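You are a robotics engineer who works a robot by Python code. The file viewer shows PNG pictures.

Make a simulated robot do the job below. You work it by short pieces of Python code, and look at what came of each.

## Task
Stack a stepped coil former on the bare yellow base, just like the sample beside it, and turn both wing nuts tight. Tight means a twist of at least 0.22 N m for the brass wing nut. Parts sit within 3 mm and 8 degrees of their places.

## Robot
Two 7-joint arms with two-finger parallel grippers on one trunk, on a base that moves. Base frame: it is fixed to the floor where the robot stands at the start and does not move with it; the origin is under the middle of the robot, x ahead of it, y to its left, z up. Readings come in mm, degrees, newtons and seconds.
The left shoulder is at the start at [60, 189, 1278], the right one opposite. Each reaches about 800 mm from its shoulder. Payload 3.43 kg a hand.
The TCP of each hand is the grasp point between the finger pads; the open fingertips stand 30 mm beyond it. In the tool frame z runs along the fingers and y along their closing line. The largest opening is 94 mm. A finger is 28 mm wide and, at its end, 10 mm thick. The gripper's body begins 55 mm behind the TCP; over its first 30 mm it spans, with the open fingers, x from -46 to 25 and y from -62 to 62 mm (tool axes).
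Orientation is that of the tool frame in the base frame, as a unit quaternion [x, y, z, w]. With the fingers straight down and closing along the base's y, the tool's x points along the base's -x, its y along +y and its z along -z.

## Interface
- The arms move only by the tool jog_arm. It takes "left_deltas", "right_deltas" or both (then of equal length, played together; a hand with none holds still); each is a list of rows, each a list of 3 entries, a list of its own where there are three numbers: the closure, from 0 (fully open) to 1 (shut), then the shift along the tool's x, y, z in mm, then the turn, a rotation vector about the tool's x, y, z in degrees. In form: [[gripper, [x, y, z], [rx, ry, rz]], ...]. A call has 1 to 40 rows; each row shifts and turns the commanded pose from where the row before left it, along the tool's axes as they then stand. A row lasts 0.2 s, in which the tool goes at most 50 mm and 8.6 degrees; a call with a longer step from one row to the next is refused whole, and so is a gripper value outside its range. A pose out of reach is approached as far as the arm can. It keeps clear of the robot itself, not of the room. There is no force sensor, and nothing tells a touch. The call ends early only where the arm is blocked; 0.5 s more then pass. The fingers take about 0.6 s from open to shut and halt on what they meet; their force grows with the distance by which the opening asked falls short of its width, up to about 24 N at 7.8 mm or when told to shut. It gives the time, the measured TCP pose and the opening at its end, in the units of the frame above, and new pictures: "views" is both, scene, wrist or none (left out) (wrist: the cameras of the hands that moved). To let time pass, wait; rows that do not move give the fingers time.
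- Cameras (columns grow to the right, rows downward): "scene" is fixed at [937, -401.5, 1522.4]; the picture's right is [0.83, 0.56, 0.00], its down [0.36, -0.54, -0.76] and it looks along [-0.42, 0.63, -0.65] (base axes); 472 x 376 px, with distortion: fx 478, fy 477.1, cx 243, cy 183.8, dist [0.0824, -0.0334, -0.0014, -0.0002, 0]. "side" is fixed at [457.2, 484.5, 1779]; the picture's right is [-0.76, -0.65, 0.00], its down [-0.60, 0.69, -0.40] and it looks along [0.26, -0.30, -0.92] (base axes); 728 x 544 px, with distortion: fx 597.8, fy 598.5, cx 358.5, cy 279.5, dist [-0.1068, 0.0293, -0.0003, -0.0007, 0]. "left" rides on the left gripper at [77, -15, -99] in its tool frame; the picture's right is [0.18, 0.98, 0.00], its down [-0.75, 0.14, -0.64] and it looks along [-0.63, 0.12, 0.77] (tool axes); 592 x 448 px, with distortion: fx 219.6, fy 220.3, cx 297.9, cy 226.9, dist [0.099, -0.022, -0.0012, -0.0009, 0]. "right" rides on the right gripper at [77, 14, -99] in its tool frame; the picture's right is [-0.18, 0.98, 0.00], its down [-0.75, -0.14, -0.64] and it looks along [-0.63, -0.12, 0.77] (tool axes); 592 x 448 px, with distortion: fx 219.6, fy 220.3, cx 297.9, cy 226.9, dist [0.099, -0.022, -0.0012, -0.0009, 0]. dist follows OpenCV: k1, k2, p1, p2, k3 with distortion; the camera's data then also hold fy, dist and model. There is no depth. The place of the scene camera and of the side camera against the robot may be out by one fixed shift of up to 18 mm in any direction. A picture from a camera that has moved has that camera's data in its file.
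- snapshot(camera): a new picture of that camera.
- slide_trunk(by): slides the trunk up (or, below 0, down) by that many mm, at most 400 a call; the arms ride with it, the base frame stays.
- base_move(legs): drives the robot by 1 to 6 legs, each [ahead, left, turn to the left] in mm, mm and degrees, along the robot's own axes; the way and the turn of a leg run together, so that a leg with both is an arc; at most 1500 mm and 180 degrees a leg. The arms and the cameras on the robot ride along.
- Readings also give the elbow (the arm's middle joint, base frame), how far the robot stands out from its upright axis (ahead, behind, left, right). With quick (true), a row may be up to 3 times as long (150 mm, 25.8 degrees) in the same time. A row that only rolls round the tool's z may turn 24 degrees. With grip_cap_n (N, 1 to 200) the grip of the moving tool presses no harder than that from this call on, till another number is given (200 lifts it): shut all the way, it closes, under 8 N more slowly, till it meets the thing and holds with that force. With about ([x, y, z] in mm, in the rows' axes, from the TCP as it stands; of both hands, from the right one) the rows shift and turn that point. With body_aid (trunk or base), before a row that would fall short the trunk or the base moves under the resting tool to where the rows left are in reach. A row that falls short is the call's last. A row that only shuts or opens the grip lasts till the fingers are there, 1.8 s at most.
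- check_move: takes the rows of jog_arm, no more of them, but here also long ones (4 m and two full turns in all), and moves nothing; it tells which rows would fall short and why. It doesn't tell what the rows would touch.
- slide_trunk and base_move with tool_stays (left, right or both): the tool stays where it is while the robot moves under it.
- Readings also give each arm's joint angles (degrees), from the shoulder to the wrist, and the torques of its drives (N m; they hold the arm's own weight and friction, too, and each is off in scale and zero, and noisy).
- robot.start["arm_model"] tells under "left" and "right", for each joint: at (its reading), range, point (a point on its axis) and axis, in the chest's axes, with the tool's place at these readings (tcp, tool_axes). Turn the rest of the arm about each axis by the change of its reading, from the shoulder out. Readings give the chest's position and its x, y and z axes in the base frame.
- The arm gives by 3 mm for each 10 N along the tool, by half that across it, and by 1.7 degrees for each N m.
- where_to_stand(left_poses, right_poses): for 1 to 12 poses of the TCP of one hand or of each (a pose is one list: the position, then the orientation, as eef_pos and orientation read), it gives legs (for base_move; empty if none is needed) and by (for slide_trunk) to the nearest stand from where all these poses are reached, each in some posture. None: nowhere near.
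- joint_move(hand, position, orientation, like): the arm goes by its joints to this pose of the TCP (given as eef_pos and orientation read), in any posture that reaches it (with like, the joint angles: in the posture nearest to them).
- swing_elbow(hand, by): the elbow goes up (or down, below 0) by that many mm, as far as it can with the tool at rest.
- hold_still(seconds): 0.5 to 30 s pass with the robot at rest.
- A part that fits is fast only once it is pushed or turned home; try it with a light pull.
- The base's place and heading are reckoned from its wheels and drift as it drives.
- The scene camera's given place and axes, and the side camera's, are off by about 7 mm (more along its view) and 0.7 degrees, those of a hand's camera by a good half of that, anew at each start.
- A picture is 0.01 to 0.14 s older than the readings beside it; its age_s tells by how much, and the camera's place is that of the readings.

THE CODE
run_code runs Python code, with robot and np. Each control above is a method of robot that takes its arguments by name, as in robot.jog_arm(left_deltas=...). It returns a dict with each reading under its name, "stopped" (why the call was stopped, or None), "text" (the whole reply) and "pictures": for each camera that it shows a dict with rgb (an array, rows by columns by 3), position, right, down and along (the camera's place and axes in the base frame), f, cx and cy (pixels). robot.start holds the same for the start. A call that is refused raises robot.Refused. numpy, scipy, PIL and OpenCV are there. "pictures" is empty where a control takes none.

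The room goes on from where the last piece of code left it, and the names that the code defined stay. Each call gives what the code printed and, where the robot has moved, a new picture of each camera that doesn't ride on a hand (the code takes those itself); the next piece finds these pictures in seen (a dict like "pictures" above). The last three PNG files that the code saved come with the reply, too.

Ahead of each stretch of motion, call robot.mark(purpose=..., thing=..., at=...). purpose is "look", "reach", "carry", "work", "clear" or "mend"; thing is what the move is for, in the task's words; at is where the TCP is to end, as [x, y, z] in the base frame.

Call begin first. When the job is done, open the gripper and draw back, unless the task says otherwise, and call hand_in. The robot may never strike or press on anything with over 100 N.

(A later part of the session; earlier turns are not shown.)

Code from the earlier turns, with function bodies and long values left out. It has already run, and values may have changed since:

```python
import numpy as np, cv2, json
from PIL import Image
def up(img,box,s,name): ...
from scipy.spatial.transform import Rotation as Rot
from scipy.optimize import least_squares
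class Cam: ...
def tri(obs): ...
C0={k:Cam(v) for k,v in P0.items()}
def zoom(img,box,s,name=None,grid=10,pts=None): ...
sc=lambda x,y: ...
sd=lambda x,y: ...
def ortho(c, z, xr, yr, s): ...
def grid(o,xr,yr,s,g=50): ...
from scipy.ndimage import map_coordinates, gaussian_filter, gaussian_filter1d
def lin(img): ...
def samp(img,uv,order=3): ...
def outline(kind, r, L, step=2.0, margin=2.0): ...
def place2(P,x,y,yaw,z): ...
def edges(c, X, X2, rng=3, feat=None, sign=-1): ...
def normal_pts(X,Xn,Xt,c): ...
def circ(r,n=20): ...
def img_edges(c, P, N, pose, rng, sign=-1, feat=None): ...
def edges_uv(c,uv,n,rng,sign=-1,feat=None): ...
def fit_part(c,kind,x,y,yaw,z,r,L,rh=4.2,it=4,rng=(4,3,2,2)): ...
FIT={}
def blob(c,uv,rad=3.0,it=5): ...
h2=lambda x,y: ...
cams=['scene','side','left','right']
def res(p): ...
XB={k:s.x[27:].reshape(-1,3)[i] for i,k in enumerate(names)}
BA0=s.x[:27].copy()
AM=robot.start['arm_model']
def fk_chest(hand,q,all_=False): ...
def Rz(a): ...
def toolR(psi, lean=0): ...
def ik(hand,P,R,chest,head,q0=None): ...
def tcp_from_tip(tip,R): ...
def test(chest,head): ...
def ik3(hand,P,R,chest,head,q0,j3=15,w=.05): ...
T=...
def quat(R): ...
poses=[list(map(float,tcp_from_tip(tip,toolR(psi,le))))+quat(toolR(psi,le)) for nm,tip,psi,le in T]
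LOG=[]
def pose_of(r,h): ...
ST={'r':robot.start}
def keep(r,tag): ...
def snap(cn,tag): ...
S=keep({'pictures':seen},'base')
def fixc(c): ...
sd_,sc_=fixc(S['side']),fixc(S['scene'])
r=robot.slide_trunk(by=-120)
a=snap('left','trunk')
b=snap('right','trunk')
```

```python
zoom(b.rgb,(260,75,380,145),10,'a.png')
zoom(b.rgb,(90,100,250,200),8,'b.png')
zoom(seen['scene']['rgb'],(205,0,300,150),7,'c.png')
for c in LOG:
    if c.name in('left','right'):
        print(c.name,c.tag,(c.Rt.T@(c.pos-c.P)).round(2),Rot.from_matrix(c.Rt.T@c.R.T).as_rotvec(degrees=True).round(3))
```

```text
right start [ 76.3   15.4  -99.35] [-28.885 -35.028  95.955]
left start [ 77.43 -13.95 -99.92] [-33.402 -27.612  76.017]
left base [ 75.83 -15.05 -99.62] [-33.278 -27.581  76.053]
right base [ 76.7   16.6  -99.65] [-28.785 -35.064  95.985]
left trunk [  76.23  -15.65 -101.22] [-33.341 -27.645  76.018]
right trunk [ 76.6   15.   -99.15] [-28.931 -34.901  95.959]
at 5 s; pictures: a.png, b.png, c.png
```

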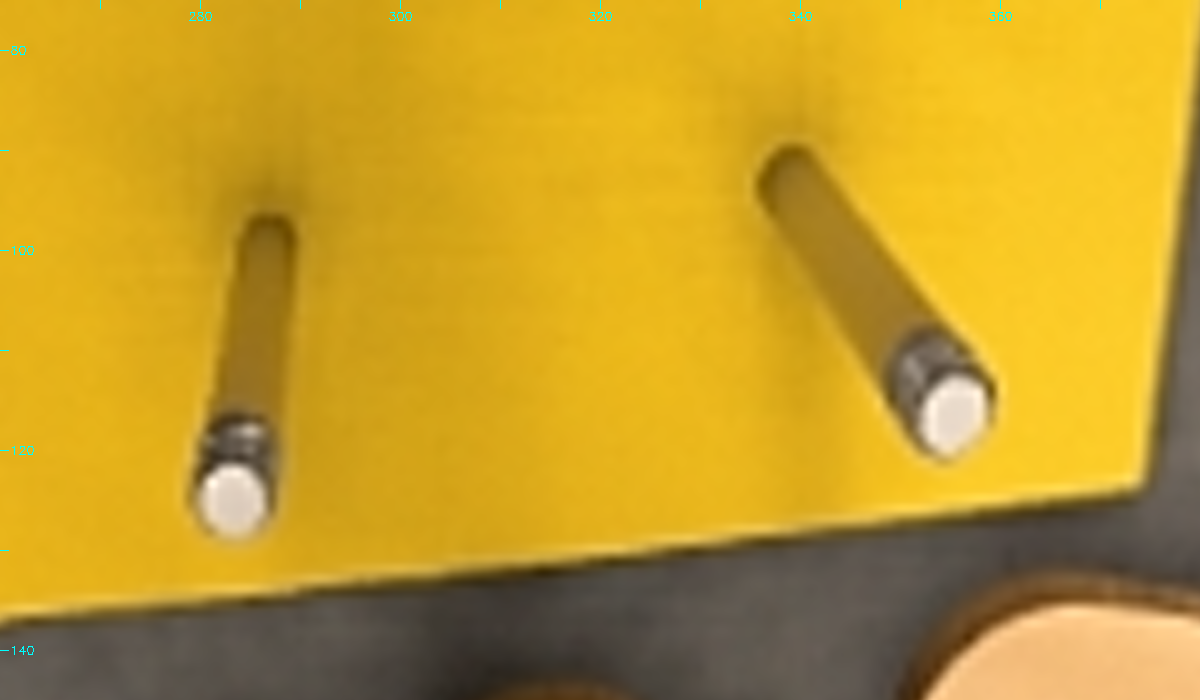

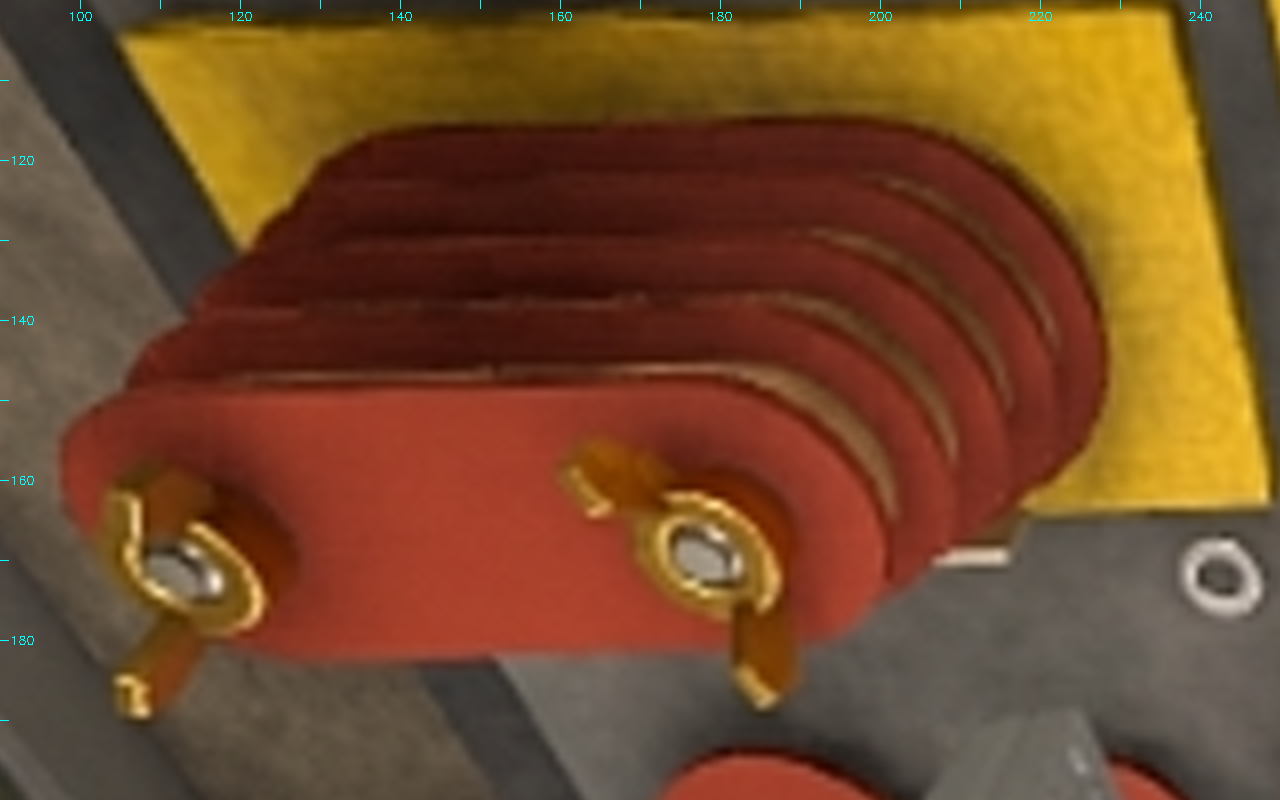

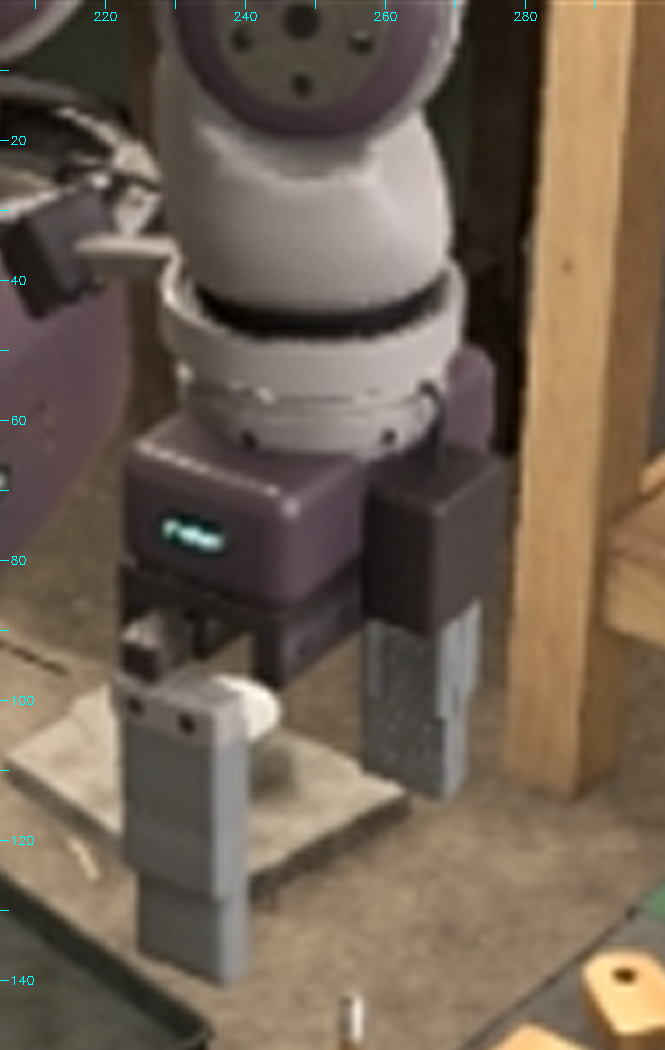

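```python
src=r'''
import scipy.sparse as sp, scipy.linalg as sla
PAR={}; PRI={}; OBJ={}; MEAS={}; PICS=[]; LINKS={}
def par(n,v,sig):
    PAR[n]=np.atleast_1d(np.array(v,float)); PRI[n]=(PAR[n].copy(),np.ones(len(PAR[n]))*np.array(sig,float))
MOUNT={}
for h in ('left','right'):
    L_=[c for c in LOG if c.name==h]
    MOUNT[h]=(np.mean([c.Rt.T@(c.pos-c.P) for c in L_],0), Rot.from_matrix([c.Rt.T@c.R.T for c in L_]).mean().as_matrix())
def given_tool(c):
    # tool pose from both noisy readings
    t,Rm=MOUNT[c.name]; R2=c.R.T@Rm.T
    R=Rot.from_matrix([R2,c.Rt]).mean().as_matrix()
    return (c.P+c.pos-R@t)/2,R
def he(h,P=None):
    P=PAR if P is None else P
    t,Rm=MOUNT[h]; d=P['he_'+h]
    return t+d[:3],Rot.from_rotvec(np.radians(d[3:])).as_matrix()@Rm
def tool_of(c,P=None):
    P=PAR if P is None else P
    d=P['pic%d'%c.id]; p=c.P0+d[:3]; R=Rot.from_rotvec(np.radians(d[3:])).as_matrix()@c.R0
    o=P['odo'] if c.tag=='start' else None
    if o is not None: Q=Rz(o[2]); p=Q@p+[o[0],o[1],0]; R=Q@R
    a=P['arm_'+c.name]; p=p+a[:3]; R=Rot.from_rotvec(np.radians(a[3:])).as_matrix()@R
    return p,R
def cam_of(c,P=None):
    P=PAR if P is None else P
    if c.name in('scene','side'): return c.corr(P['cam_'+c.name])
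    p,R=tool_of(c,P); t,Rm=he(c.name,P); d=c.copy(); d.pos=p+R@t; d.R=(R@Rm).T; return d
def cam_in_tool(c,P=None):
    t,Rm=he(c.name,P); d=c.copy(); d.pos=t; d.R=Rm.T; return d
def cam_pars(c):
    if c.name in('scene','side'): return ['cam_'+c.name]
    return ['pic%d'%c.id,'he_'+c.name,'arm_'+c.name]+(['odo'] if c.tag=='start' else [])
def boxpts(x,y,z): return np.array([[a,b,c] for a in np.linspace(x[0],x[1],5) for b in np.linspace(y[0],y[1],9) for c in np.linspace(z[0],z[1],5)])
def grip_mask(c):
    m=np.zeros(c.rgb.shape[:2],np.uint8)
    if c.name not in('left','right'): return m
    k=cam_in_tool(c); g=c.gap/2
    for s in (1,-1):
        for B in (boxpts((-14.5,14.5),(s*g,s*(g+10.5)),(5,30.5)),boxpts((-15,15),(s*g,s*(g+16)),(-60,10))):
            cv2.fillConvexPoly(m,cv2.convexHull(k.proj(B).astype(np.int32)),1)
    e=k.proj([[25,y,-54] for y in np.linspace(-66,66,12)])
    cv2.fillPoly(m,[np.r_[e,[[e[-1,0]+40,e[-1,1]+40],[580,448],[20,448],[e[0,0]-40,e[0,1]+40]]].astype(np.int32)],1)
    return cv2.dilate(m,np.ones((5,5),np.uint8))
def add_pic(c,sig=(.45,.45,.45,.07,.07,.07)):
    if c.name in('left','right'):
        c.P0,c.R0=given_tool(c); par('pic%d'%c.id,np.zeros(6),sig)
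    c.f32=c.rgb.astype(np.float32); c.mask=grip_mask(c); c.objs=[k for k,o in OBJ.items() if o['on']]
    PICS.append(c)
def is_wood(I): return (I[:,0]>95)&(I[:,1]>.62*I[:,0])&(I[:,2]<.82*I[:,0])&(I[:,2]>.33*I[:,0])
def is_red(I): return (I[:,0]>60)&(I[:,1]<.55*I[:,0])&(I[:,2]<.5*I[:,0])&(I[:,2]>.45*I[:,1])
def is_yel(I): return (I[:,0]>90)&(I[:,1]>.65*I[:,0])&(I[:,2]<.36*I[:,0])
def is_grey(I): return (I.max(1)-I.min(1))<.25*I.max(1)+6
fR=lambda I:I[...,0]; fG=lambda I:I[...,1]; fB=lambda I:I[...,2]; fY=lambda I:I.mean(-1)
def rect(hl,hw,n=(24,12)):
    P=[];N=[]
    for s in (1,-1):
        for f in np.linspace(-.95,.95,n[0]): P.append((f*hl,s*hw));N.append((0,s))
        for f in np.linspace(-.9,.9,n[1]): P.append((s*hl,f*hw));N.append((s,0))
    return np.array(P),np.array(N,float)
_UO={}
def uoutline(kind,r,L):
    if kind not in _UO:
        A=outline(kind,1,0)[0];B,N,T=outline(kind,0,1); _UO[kind]=(A,B,N,T)
    A,B,N,T=_UO[kind]; return A*r+B*L,N,T
def part_dims(o,P):
    return (P['dimb'][0]-3*o['k'],P['dimb'][1],P['dimb'][2]) if o['kind']=='b' else (P['dimp'][0]-3*o['k'],P['d'][0],P['dimp'][1])
def obj_frame(o,P):
    q=P[o['pose']]
    if o.get('held'):
        return q[:3],Rot.from_rotvec(np.radians(q[3:])).as_matrix()@o['R0']
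    return np.array([q[0],q[1],P[o['z']][0]]),Rz(q[2])
def feats(o,P,cpos=None):
    # list of (local points, local normals, sign, channel, inside test, outside test, weight)
    F=[]; z3=lambda A,z=0:np.c_[A,np.full(len(A),z)]
    if o['kind'] in 'bp':
        r,L,rh=part_dims(o,P); A,N,T=uoutline(o['kind'],r,L); t=is_wood if o['kind']=='b' else is_red
        F.append((z3(A),z3(N),-1,fR if not(o['kind']=='b' and o.get('stack')) else fG,t,None,1. if o['kind']=='b' else .6))
        if o.get('holes',True):
            for h in ([0] if o['kind']=='b' else [-1,1]):
                A,N=circ(rh); F.append((z3(A+[h*L,0]),z3(N),1,fR,None,t,1.))
    elif o['kind']=='Y':
        A,N=rect(P['dimy'][0],P['dimy'][1]); F.append((z3(A),z3(N),-1,fR,is_yel,None,.7))
    elif o['kind']=='M':
        A,N=rect(P['dimm'][0],P['dimm'][1],(50,30)); F.append((z3(A),z3(N),-1,fY,is_grey,is_grey,.4))
    elif o['kind']=='R':
        rr,rt,zt=P['rod']; H=zt-P[o['z']][0]; d=P['d'][0]
        for h in (-1,1):
            A,N=circ(rt); F.append((z3(A+[h*d,0],H),z3(N),-1,fB,lambda I:is_grey(I)&(I[:,2]>120),None,.6))
            p,R=obj_frame(o,P); v=(R.T@(cpos-p))[:2]-[h*d,0]; dist=np.linalg.norm(v); v=v/dist
            sa=min(rr/dist,.9); ca=np.sqrt(1-sa*sa)
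            zs=np.linspace(o.get('z0',8),H-18,12); pts=[];ns=[]
            for s in (1,-1):
                n=s*ca*np.array([-v[1],v[0]])+sa*v
                for z in zs: pts.append([h*d+rr*n[0],rr*n[1],z]); ns.append([n[0],n[1],0])
            F.append((np.array(pts),np.array(ns),'rod',fR,None,is_yel,.7))
    return F
def obj_pars(o):
    L=[o['pose']]+([] if o.get('held') else [o['z']])
    return L+{'b':['dimb'],'p':['dimp','d'],'Y':['dimy'],'M':['dimm'],'R':['rod','d']}[o['kind']]
def view_cam(c,o,P): return cam_in_tool(c,P) if o.get('held')==c.name else cam_of(c,P)
def measure(c,k,rng=2.):
    o=OBJ[k]; MEAS.pop((c.id,k),None)
    if o.get('held') and o['held']!=c.name: return 0
    cm=view_cam(c,o,PAR); p,R=obj_frame(o,PAR); E=[];Nn=[];W=[];OK=[]
    for A,N,sg,ch,tin,tout,w in feats(o,PAR,cm.pos):
        X=p+A@R.T; q=(X-cm.pos)@cm.R.T
        T=np.tile([0,0,1.],(len(A),1)) if sg=='rod' else np.c_[-N[:,1],N[:,0],0*N[:,0]]
        if sg=='rod': sg=1
        vis=(q[:,2]>20)&(q[:,0]**2+q[:,1]**2<2.6*q[:,2]**2)
        X=np.where(vis[:,None],X,cm.pos+cm.R[2]*100)
        uv=cm.proj(X); tg=cm.proj(X+.1*T@R.T)-uv; no=cm.proj(X+.1*N@R.T)-uv
        n=np.c_[tg[:,1],-tg[:,0]]; n/=np.linalg.norm(n,axis=1)[:,None]+1e-12; n*=np.where((n*no).sum(1)<0,-1,1)[:,None]
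        Hh,Ww=c.mask.shape; vis&=(uv[:,0]>4)&(uv[:,0]<Ww-5)&(uv[:,1]>4)&(uv[:,1]<Hh-5)
        uv=np.where(vis[:,None],uv,10.); vis&=c.mask[uv[:,1].astype(int),uv[:,0].astype(int)]==0
        if vis.sum()>0:
            t=np.arange(-rng-.5,rng+.51,.125); I=samp(c.f32,uv[:,None,:]+n[:,None,:]*t[None,:,None])
            d=gaussian_filter1d(ch(I),3,axis=1,order=1,mode='nearest')*8*sg
            kk=np.clip(np.argmax(d,1),1,len(t)-2); i=np.arange(len(kk)); a,b,cc=d[i,kk-1],d[i,kk],d[i,kk+1]
            s=t[kk]+np.clip(.5*(a-cc)/np.minimum(a-2*b+cc,-1e-6),-1,1)*.125
            e=uv+n*s[:,None]; vis&=(np.abs(s)<rng)&(b>7)
            if tin is not None: vis&=tin(samp(c.f32,(e-1.8*n)[None])[0])
            if tout is not None: vis&=tout(samp(c.f32,(e+1.8*n)[None])[0])
            ww=w*np.minimum(b/20,1)
        else: e=uv; ww=np.zeros(len(uv))
        E.append(e);Nn.append(n);W.append(ww);OK.append(vis)
    ok=np.concatenate(OK)
    if ok.sum()<8: return 0
    MEAS[c.id,k]=dict(c=c,o=o,ok=ok,e=np.concatenate(E)[ok],n=np.concatenate(Nn)[ok],w=np.concatenate(W)[ok],cpos=cm.pos.copy())
    return ok.sum()
def mpts(m,P):
    p,R=obj_frame(m['o'],P); return p+np.concatenate([f[0] for f in feats(m['o'],P,m['cpos'])])[m['ok']]@R.T
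def mres(m,P): return ((view_cam(m['c'],m['o'],P).proj(mpts(m,P))-m['e'])*m['n']).sum(1)
def solve(free=None,it=3,scale=.3,keys=None,sig=.4):
    names=[n for n in PAR if free is None or n in free]; off={}; N=0
    for n in names: off[n]=N; N+=len(PAR[n])
    for _ in range(it):
        H=np.zeros((N,N)); g=np.zeros(N); tot=[]; cc={}
        for n in names:
            mu,s=PRI[n]; i=np.arange(off[n],off[n]+len(mu)); H[i,i]+=1/s**2; g[i]+=(PAR[n]-mu)/s**2
        for key,m in MEAS.items():
            if keys is not None and key not in keys: continue
            c,o=m['c'],m['o']; held=o.get('held')==c.name
            cp=[n for n in (['he_'+c.name] if held else cam_pars(c)) if n in off]; op=[n for n in obj_pars(o) if n in off]
            if not cp+op: continue
            if (c.id,held) not in cc:
                L=[]
                for n in cp:
                    for j in range(len(PAR[n])):
                        Q=dict(PAR); v=PAR[n].copy(); v[j]+=1e-3; Q[n]=v; L.append((off[n]+j,view_cam(c,o,Q)))
                cc[c.id,held]=(view_cam(c,o,PAR),L)
            cm,L=cc[c.id,held]; X=mpts(m,PAR); f=lambda k,X:((k.proj(X)-m['e'])*m['n']).sum(1)
            r=f(cm,X); idx=[i for i,_ in L]; J=[(f(k,X)-r)/1e-3 for _,k in L]
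            for n in op:
                for j in range(len(PAR[n])):
                    Q=dict(PAR); v=PAR[n].copy(); v[j]+=1e-3; Q[n]=v; idx.append(off[n]+j); J.append((f(cm,mpts(m,Q))-r)/1e-3)
            J=np.array(J); w=m['w']**2/(1+(r/scale)**2)/sig**2
            H[np.ix_(idx,idx)]+=(J*w)@J.T; g[idx]+=(J*w)@r; tot.append(r)
        for fn,ns in LINKS.values():
            ns=[n for n in ns if n in off]
            if not ns: continue
            r=fn(PAR); idx=[];J=[]
            for n in ns:
                for j in range(len(PAR[n])):
                    Q=dict(PAR); v=PAR[n].copy(); v[j]+=1e-3; Q[n]=v; idx.append(off[n]+j); J.append((fn(Q)-r)/1e-3)
            J=np.array(J); H[np.ix_(idx,idx)]+=J@J.T; g[idx]+=J@r
        dx=-np.linalg.solve(H,g)
        for n in names: PAR[n]=PAR[n]+dx[off[n]:off[n]+len(PAR[n])]
    C=np.sqrt(np.diag(np.linalg.inv(H)))
    global SIG; SIG={n:C[off[n]:off[n]+len(PAR[n])] for n in names}
    tot=np.concatenate(tot) if tot else np.zeros(1)
    return len(tot),round(float(np.median(np.abs(tot))),3)
def overlay(c,box=None,s=2,name='a.png',objs=None,extra=None):
    box=box or (0,0,c.rgb.shape[1],c.rgb.shape[0]); pts=[]
    for k in (c.objs if objs is None else objs):
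        o=OBJ[k]
        if o.get('held') and o['held']!=c.name: continue
        cm=view_cam(c,o,PAR); p,R=obj_frame(o,PAR); X=p+np.concatenate([f[0] for f in feats(o,PAR,cm.pos)])@R.T
        q=(X-cm.pos)@cm.R.T; v=(q[:,2]>20)&(q[:,0]**2+q[:,1]**2<2.8*q[:,2]**2); pts.append(cm.proj(X[v]).reshape(-1,2))
    if extra is not None: pts.append(np.asarray(extra).reshape(-1,2))
    return zoom(c.rgb,box,s,name,grid=20,pts=np.concatenate(pts) if pts else None)
def show(*ns):
    for n in ns: print(n,PAR[n].round(2),'+-',SIG[n].round(2) if n in SIG else '')
'''
exec(src)
LAYER={'b7':0,'b8':0,'b1':1,'b3':1,'b2':2,'b9':2,'b6':3,'b10':3,'b4':4,'b5':4,'p3':0,'p1':1,'p5':2,'p2':3,'p4':4}
par('zb',830.2,10);par('zp',828.1,10);par('zy',827.3,10);par('zm',816,10);par('dimb',[26.1,31.35,4],1);par('dimp',[29.8,4],1);par('d',31.65,1)
par('dimy',[79,38],5);par('rod',[3.4,3,930],[1,1,10])
for k,l in LAYER.items():
    yaw=FIT[k,'side'][2]+.1
    xy=XB[k][:2] if k[0]=='b' else (XB[k+'a'][:2]+XB[k+'b'][:2])/2
    par(k,[*xy,yaw],20); OBJ[k]=dict(kind=k[0],k=l,pose=k,z='z'+k[0],on=True)
par('Y',[520.8,231.3,85.2],20); OBJ['Y']=dict(kind='Y',pose='Y',z='zy',on=True); OBJ['R']=dict(kind='R',pose='Y',z='zy',on=True)
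par('SY',[537,53.5,82.5],20); OBJ['SY']=dict(kind='Y',pose='SY',z='zy',on=True)
par('ST',[537,53.5,82.5],20); par('zs',920,10); OBJ['ST']=dict(kind='p',k=4,pose='ST',z='zs',on=True,holes=False)
par('odo',[0,0,0],[8,8,.5])
for i,cn in enumerate(cams[:2]):
    d=BA0[6*i:6*i+6].copy(); d[:3]+=C0[cn].R@BA0[24:27]; par('cam_'+cn,d,[20,20,20,1,1,1])
for i,h in ((2,'left'),(3,'right')):
    par('he_'+h,np.zeros(6),[2.5,2.5,2.5,.3,.3,.3]); par('arm_'+h,np.zeros(6),[.3,.3,.3,.03,.03,.03])
    d=BA0[6*i:6*i+6]; Rm=MOUNT[h][1]; PAR['he_'+h]=np.r_[Rm@d[:3],-Rm@d[3:]]
for c in LOG:
    if c.name in('left','right') or c.tag=='start': add_pic(c)
print([(c.id,c.name,c.tag) for c in PICS])
overlay(b,(0,0,592,260),2.5,'a.png'); overlay(a,(0,0,300,260),3,'b.png'); overlay(PICS[[c.name for c in PICS].index('side')],(195,180,570,540),3,'c.png')
```

```text
[(0, 'scene', 'start'), (1, 'right', 'start'), (2, 'left', 'start'), (3, 'side', 'start'), (4, 'left', 'base'), (5, 'right', 'base'), (8, 'left', 'trunk'), (9, 'right', 'trunk')]
at 5 s; pictures: a.png, b.png, c.png
```

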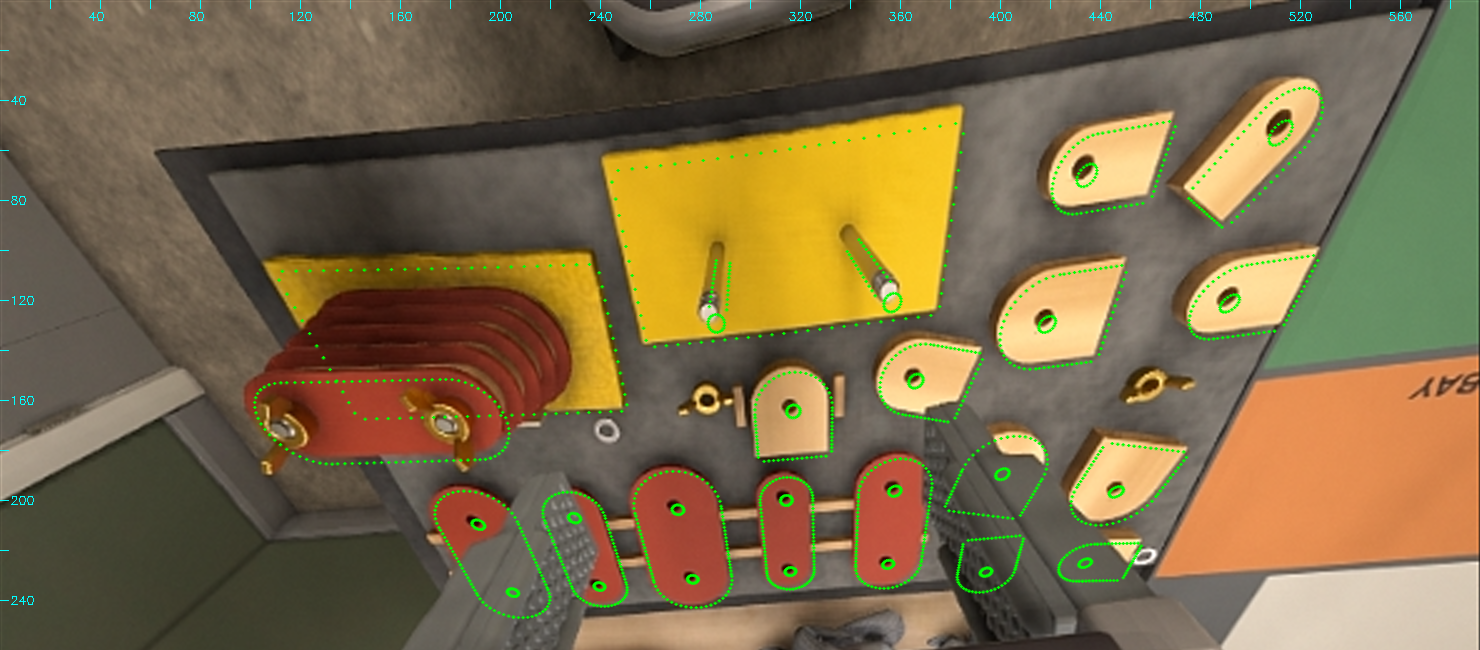

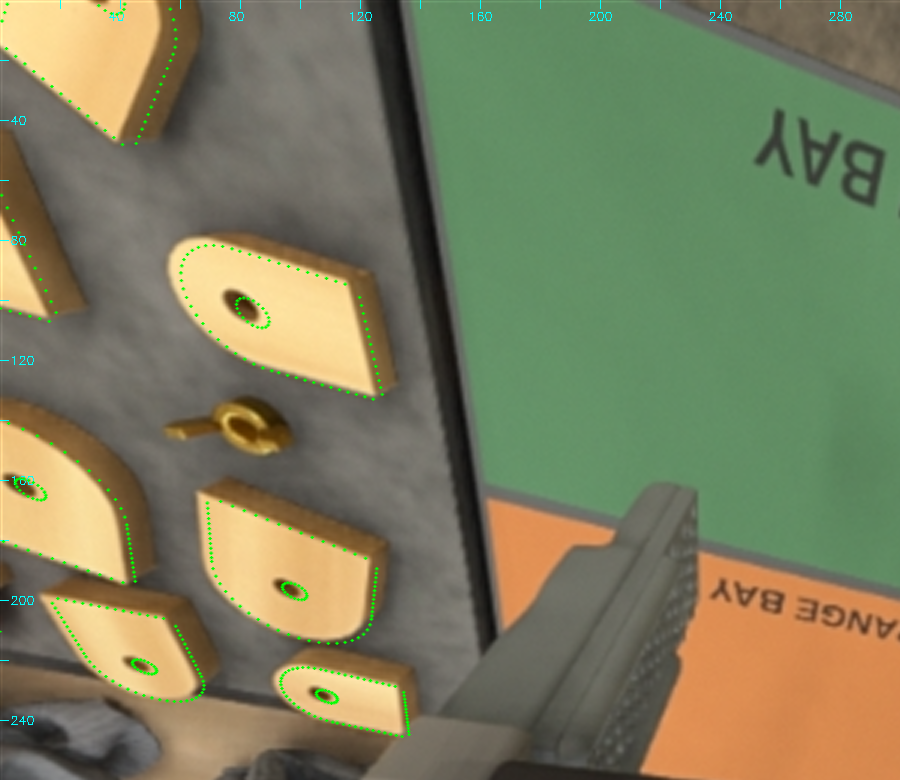

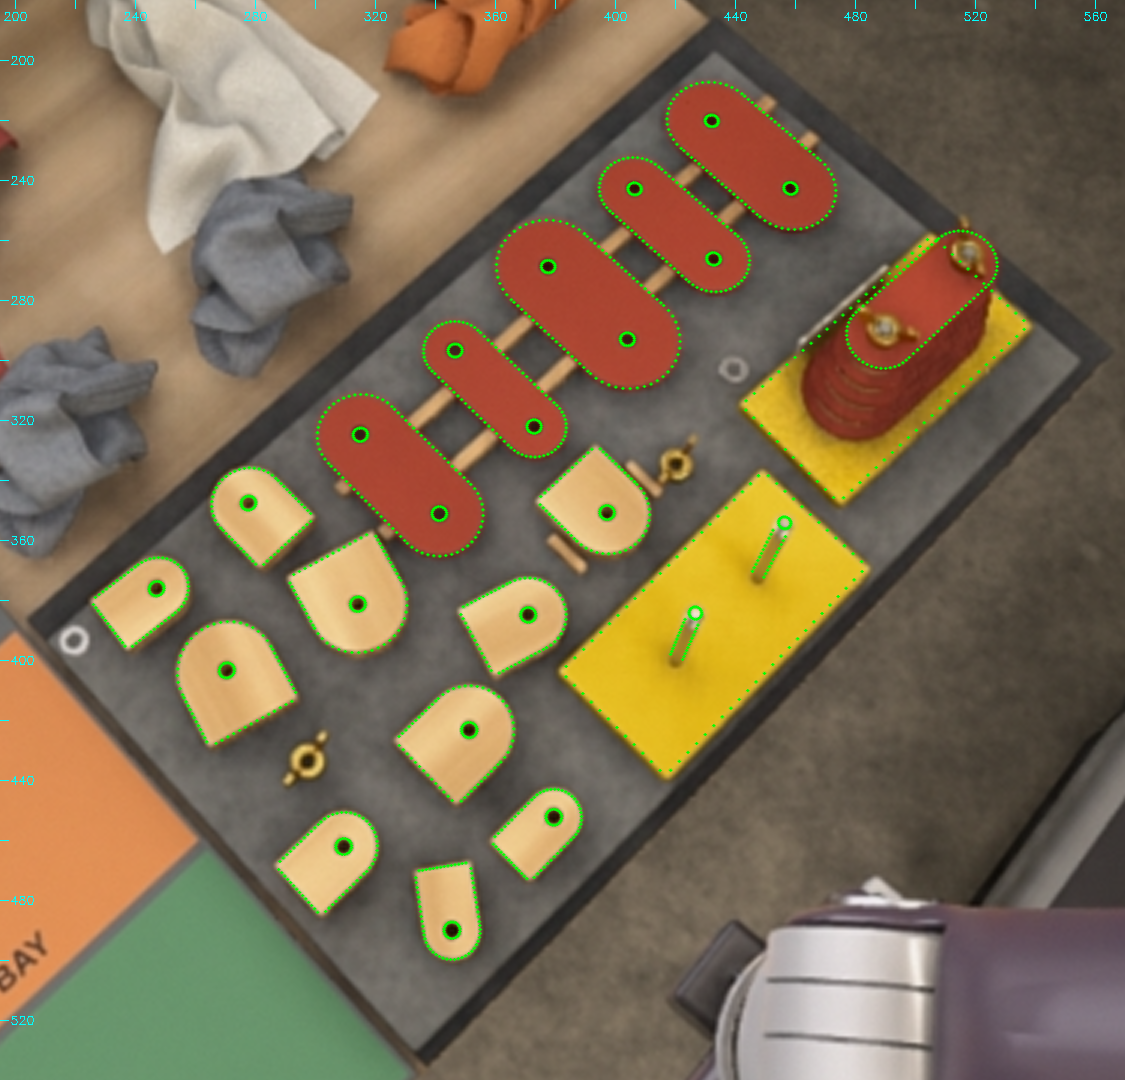

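```python
import time
t0=time.time()
def remeasure(pics=None,rng=2.,objs=None):
    for c in (PICS if pics is None else pics):
        for k in (c.objs if objs is None else objs): measure(c,k,rng)
for rng,scale in ((4,2),(3,1),(2,.5),(1.5,.3)):
    remeasure(rng=rng); print(solve(it=2,scale=scale),time.time()-t0)
show('zb','zp','zy','zs','dimb','dimp','d','dimy','rod','Y','SY','ST','odo','he_left','he_right','cam_scene','cam_side',*LAYER)
show(*['pic%d'%c.id for c in PICS if c.name in('left','right')])
overlay(b,(0,0,592,260),2.5,'a.png'); overlay(a,(0,0,300,260),3,'b.png'); overlay(b,(260,75,380,145),10,'c.png')
```

```text
(8832, 0.126) 1.956240177154541
(9123, 0.1) 4.353521347045898
(9127, 0.099) 6.584481477737427
(9146, 0.098) 8.64402723312378
zb [829.12] +- [1.78]
zp [827.09] +- [1.79]
zy [826.29] +- [1.79]
zs [918.16] +- [1.73]
dimb [26.13 31.58  4.06] +- [0.04 0.07 0.02]
dimp [29.87  4.14] +- [0.06 0.03]
d [31.94] +- [0.07]
dimy [79.64 39.86] +- [0.18 0.1 ]
rod [  3.68   2.8  930.48] +- [0.06 0.07 1.73]
Y [518.37 229.37  85.21] +- [1.76 1.71 0.19]
SY [535.04  50.61  82.61] +- [2.02 1.83 0.21]
ST [535.17  50.75  82.58] +- [2.02 1.84 0.26]
odo [-3.15 -3.42  0.08] +- [1.01 1.04 0.06]
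he_left [-0.59 -1.23  0.35  0.45  0.06 -0.09] +- [1.82 1.74 1.67 0.06 0.06 0.19]
he_right [ 0.07  1.91 -0.64 -0.3   0.   -0.01] +- [1.77 1.72 1.67 0.06 0.06 0.19]
cam_scene [-1.960e+00  1.856e+01 -5.340e+00  2.100e-01  1.000e-02  1.500e-01] +- [3.46 1.95 2.62 0.04 0.14 0.12]
cam_side [ 1.66  3.59 15.81 -0.4   0.14  0.13] +- [2.01 2.07 2.09 0.07 0.1  0.17]
b7 [668.58 348.14 -19.22] +- [1.72 1.76 0.29]
b8 [696.4  419.8  160.74] +- [1.73 1.78 0.26]
b1 [600.33 222.39  -5.43] +- [1.78 1.74 0.34]
b3 [579.64 359.65  85.23] +- [1.69 1.69 0.25]
b2 [596.14 293.25  69.34] +- [1.72 1.71 0.29]
b9 [751.31 345.75 175.8 ] +- [1.77 1.86 0.32]
b6 [588.89 446.06  85.14] +- [1.69 1.7  0.25]
b10 [755.58 412.89  81.03] +- [1.76 1.86 0.39]
b4 [517.87 364.87  85.11] +- [1.68 1.67 0.27]
b5 [520.15 440.61 -40.01] +- [1.68 1.68 0.24]
p3 [688.32 132.68  -4.87] +- [1.92 1.86 0.23]
p1 [676.02  -4.98  -4.97] +- [2.15 1.95 0.23]
p5 [700.89 279.02  -4.96] +- [1.77 1.81 0.22]
p2 [682.24  60.93  -4.89] +- [2.04 1.9  0.23]
p4 [694.36 207.    -4.93] +- [1.83 1.83 0.23]
pic1 [-0.22 -0.14  0.14  0.02 -0.01  0.  ] +- [0.4  0.39 0.33 0.05 0.05 0.05]
pic2 [ 0.21  0.13  0.02 -0.02 -0.01  0.04] +- [0.4  0.39 0.35 0.05 0.05 0.06]
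pic4 [ 0.13  0.19  0.33 -0.01 -0.02 -0.  ] +- [0.33 0.32 0.35 0.05 0.05 0.05]
pic5 [ 0.42  0.09 -0.57 -0.    0.01  0.02] +- [0.32 0.32 0.3  0.05 0.05 0.05]
pic8 [-0.32 -0.36 -0.36  0.01  0.03 -0.03] +- [0.33 0.32 0.36 0.05 0.05 0.05]
pic9 [-0.19  0.12  0.46 -0.01 -0.01 -0.02] +- [0.32 0.31 0.32 0.04 0.05 0.05]
at 5 s; pictures: a.png, b.png, c.png
```

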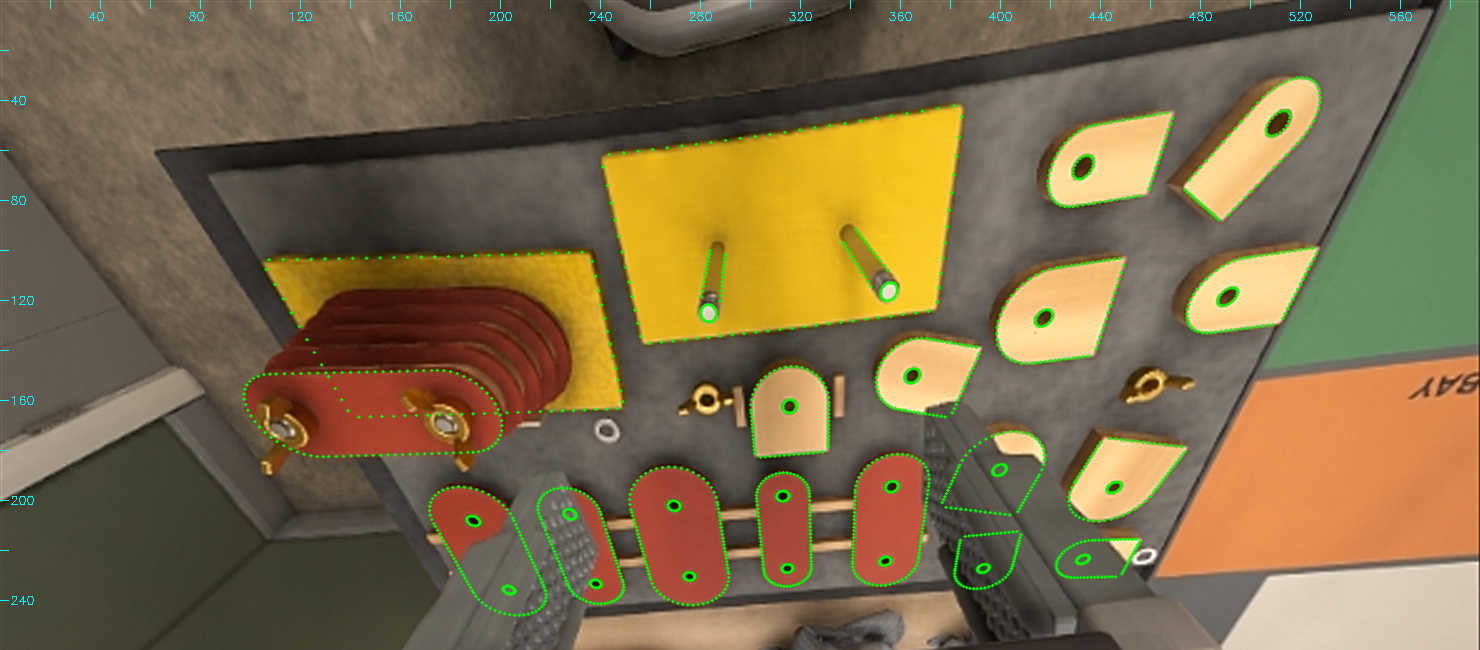

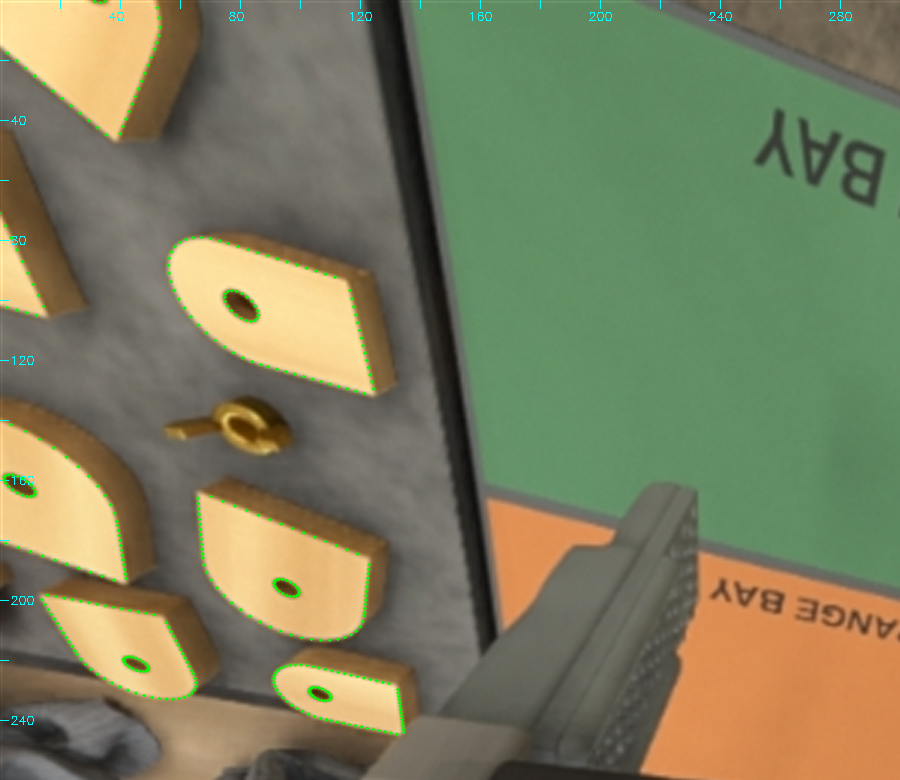

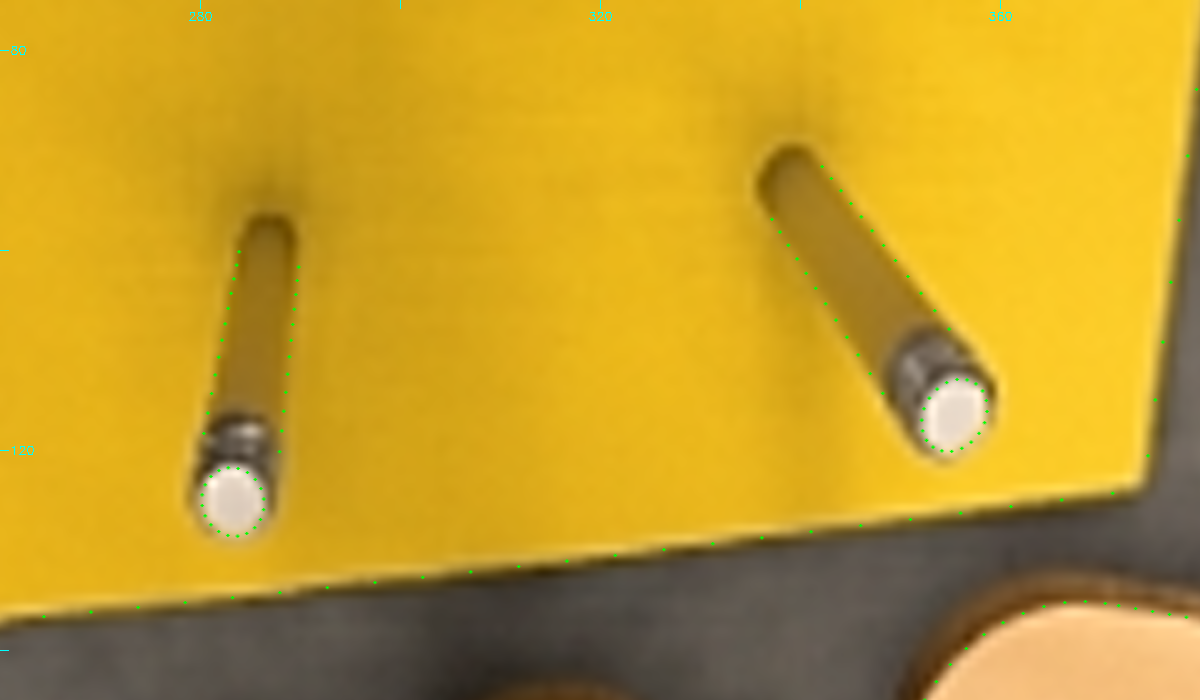

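```python
def finger_pts(g):
    P=[]
    for s in (1,-1):
        for x in (14,-14):
            for z in np.arange(-30,30.1,2): P.append((x,s*g/2,z))
        for x in np.arange(-14,14.1,2): P.append((x,s*g/2,30))
        for y in np.arange(0,10.1,2): P.append((14,s*(g/2+y),30))
        for z in np.arange(10,30.1,2): P.append((14,s*(g/2+10),z))
    return np.array(P)
def two(c,boxes,s,name,pts=None):
    ims=[zoom(c.rgb,bx,s,pts=pts) for bx in boxes]; Image.fromarray(np.hstack(ims)).save(name)
two(a,[(180,150,250,250),(350,170,420,270)],10,'a.png',cam_in_tool(a).proj(finger_pts(94)))
two(b,[(180,175,250,275),(355,150,425,250)],10,'b.png',cam_in_tool(b).proj(finger_pts(93.9)))
```

```text
at 5 s; pictures: a.png, b.png
```

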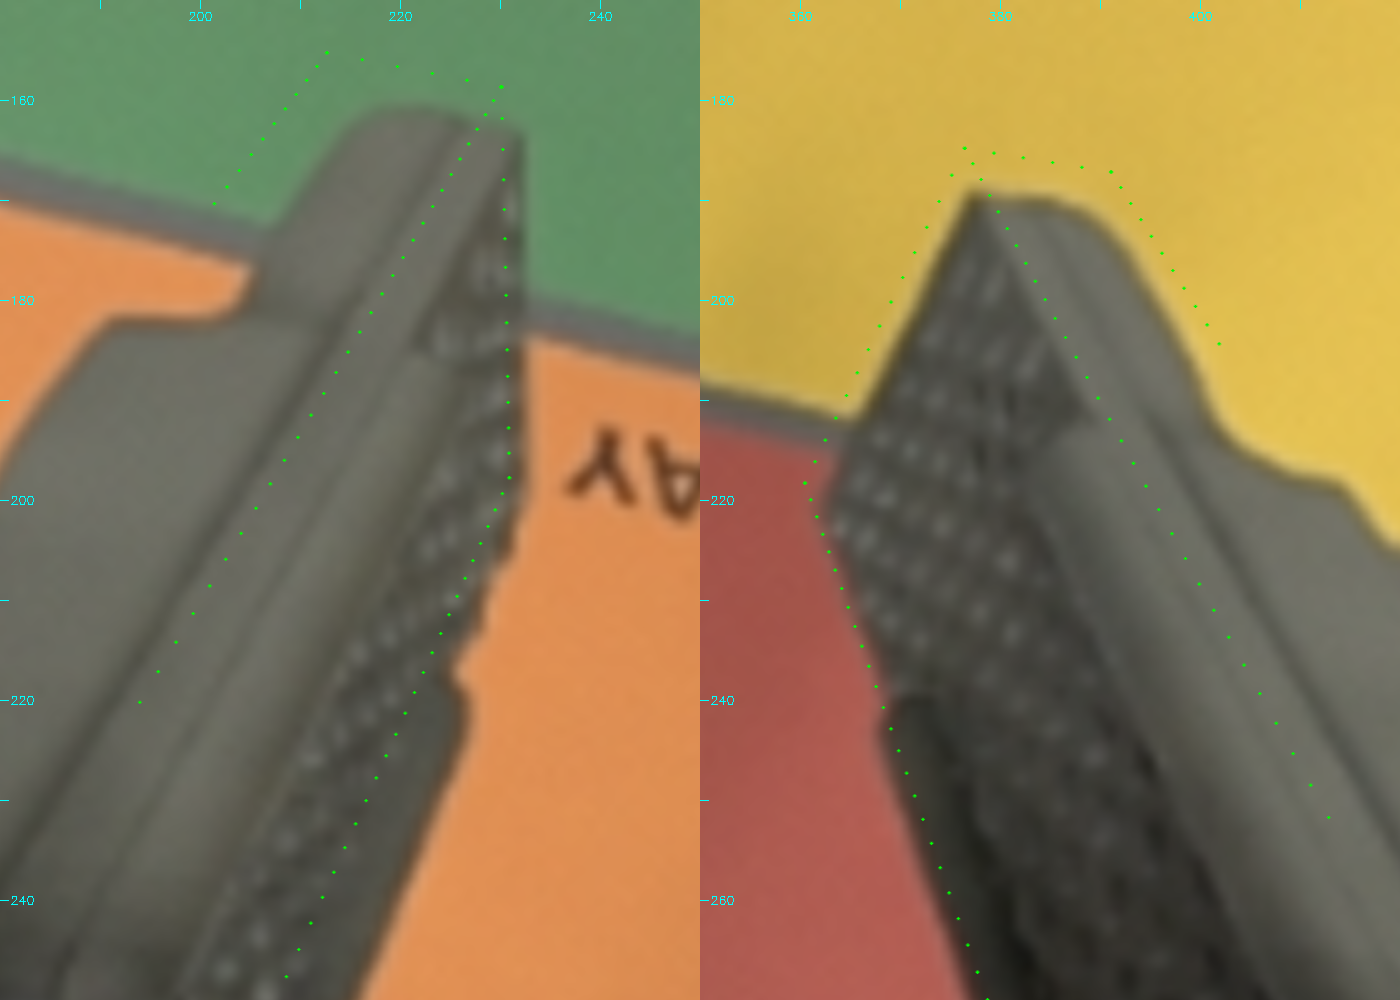

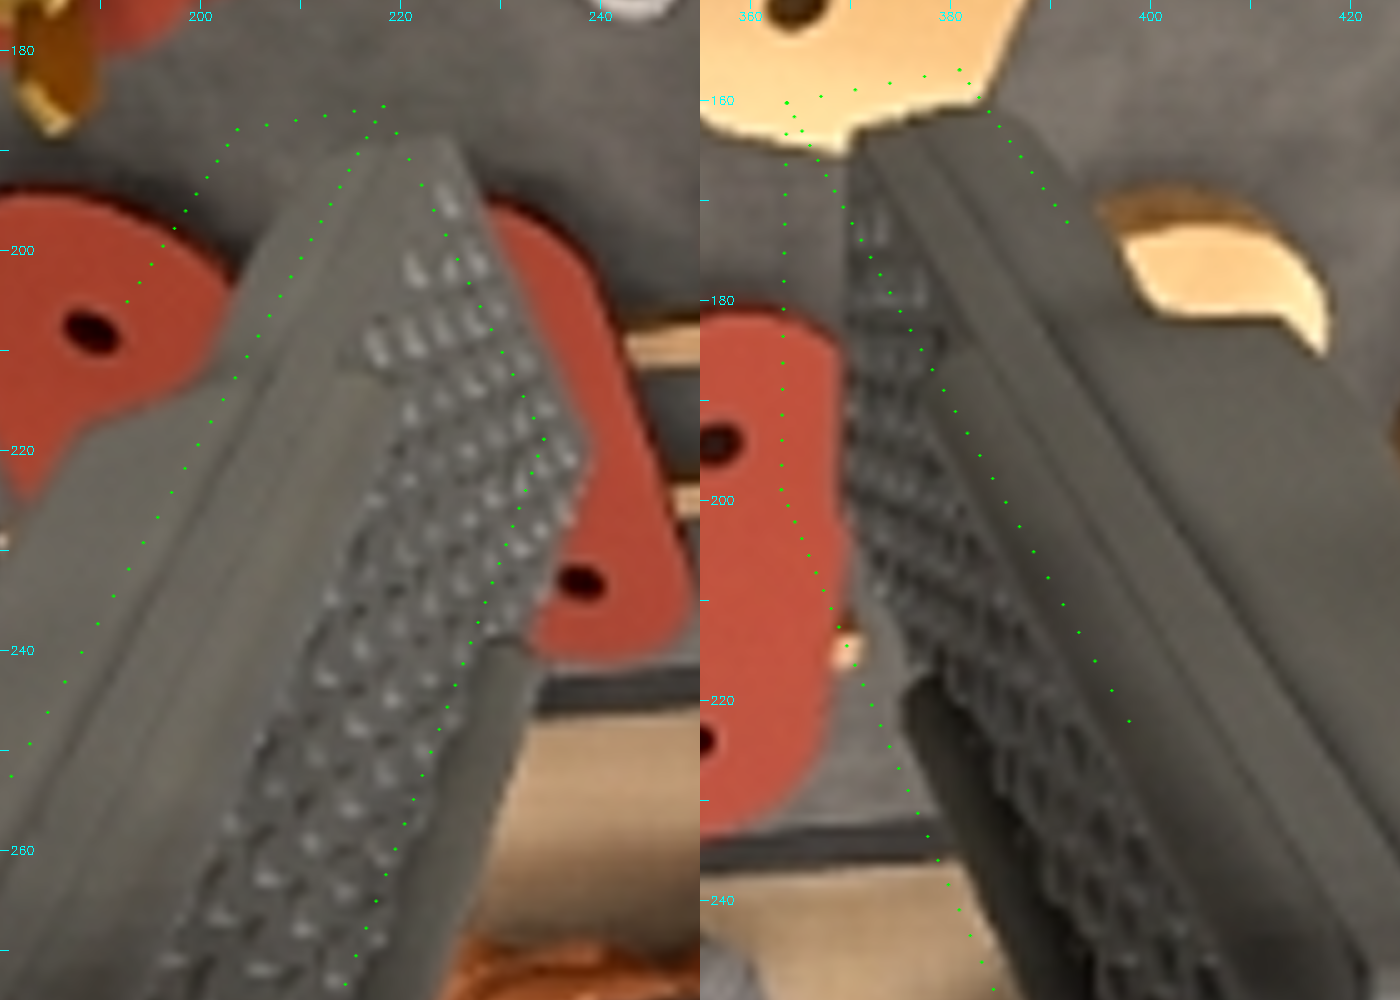

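```python
FC={'left':np.array([(232.3,163.2),(232.5,199.5),(377.0,189.0),(362.0,221.5)]),'right':np.array([(224.5,188.2),(239.3,220.5),(369.6,163.2),(369.7,199.5)])}
par('fing',[12.5,30,47],[2,.3,.3])
def fres(P):
    w,z,g=P['fing']; X=np.array([(w,-g,z),(-w,-g,z),(w,g,z),(-w,g,z)])
    return np.concatenate([((cam_in_tool(c,P).proj(X)-FC[c.name])/.5).ravel() for c in (a0,b0)])
a0,b0=a,b
LINKS['fing']=(fres,['fing','he_left','he_right'])
for h in ('left','right'): PRI['arm_'+h]=(np.zeros(6),np.array([3,3,3,.15,.15,.15]))
print(solve(it=3)); print(fres(PAR).round(1))
show('fing','he_left','he_right','arm_left','arm_right','zb','zp','zy','Y','rod','d','odo')
for h in('left','right'): print(h,he(h)[0].round(2))
# heights: overlay on block sides
c=cam_of(a); ex=[]
for k in ('b6','b8','b10','b3'):
    o=OBJ[k]; p,R=obj_frame(o,PAR); A=feats(o,PAR)[0][0]; ex.append(c.proj(p+A@R.T-[0,0,14]))
overlay(a,(0,60,150,260),6,'a.png',objs=[],extra=np.concatenate(ex))
c2=LOG[2]; cm=cam_of(c2); ex=[]
p,R=obj_frame(OBJ['ST'],PAR); h=(PAR['zs'][0]-PAR['zy'][0])/5
def sample_pts(cm,tb=14):
    ex=[]
    for k in range(5):
        A=uoutline('p',30-3*k,32)[0]; A=np.c_[A,np.zeros(len(A))]; X=p+A@R.T; X[:,2]=PAR['zy'][0]+h*(k+1)
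        v=((X-p)[:,:2]@(cm.pos-p)[:2]>-3000); ex.append(cm.proj(X[v]))
    return np.concatenate(ex)
overlay(c2,(0,120,130,220),9,'b.png',objs=[],extra=sample_pts(cm))
overlay(LOG[0],(150,170,260,285),9,'c.png',objs=[],extra=sample_pts(cam_of(LOG[0])))
print(h)
```

```text
(9146, 0.097)
[-0.4  0.1  0.1  1.2  0.5  0.1 -0.3 -1.8  0.   0.4 -0.2 -1.   1.2 -0.4
 -1.4  0.9]
fing [13.41 29.97 47.  ] +- [0.15 0.3  0.26]
he_left [ 1.08 -2.66  1.28  0.46  0.07 -0.19] +- [0.59 0.47 0.87 0.13 0.14 0.15]
he_right [ 1.5  -1.54  0.34 -0.25  0.02  0.05] +- [0.59 0.46 0.87 0.13 0.14 0.15]
arm_left [ 0.6  -0.39  0.29 -0.   -0.01 -0.06] +- [2.06 2.   1.95 0.13 0.13 0.13]
arm_right [ 0.57  2.07  0.4   0.05 -0.02  0.08] +- [2.01 1.97 1.95 0.13 0.13 0.13]
zb [828.62] +- [2.11]
zp [826.6] +- [2.11]
zy [825.79] +- [2.11]
Y [517.43 227.78  85.24] +- [2.01 1.97 0.17]
rod [  3.68   2.8  929.96] +- [0.06 0.07 2.06]
d [31.93] +- [0.08]
odo [-2.99 -3.39  0.08] +- [0.92 0.99 0.06]
left [ 77.58 -17.54 -98.97]
right [ 78.03  14.13 -99.04]
18.368212250425586
at 5 s; pictures: a.png, b.png, c.png
```

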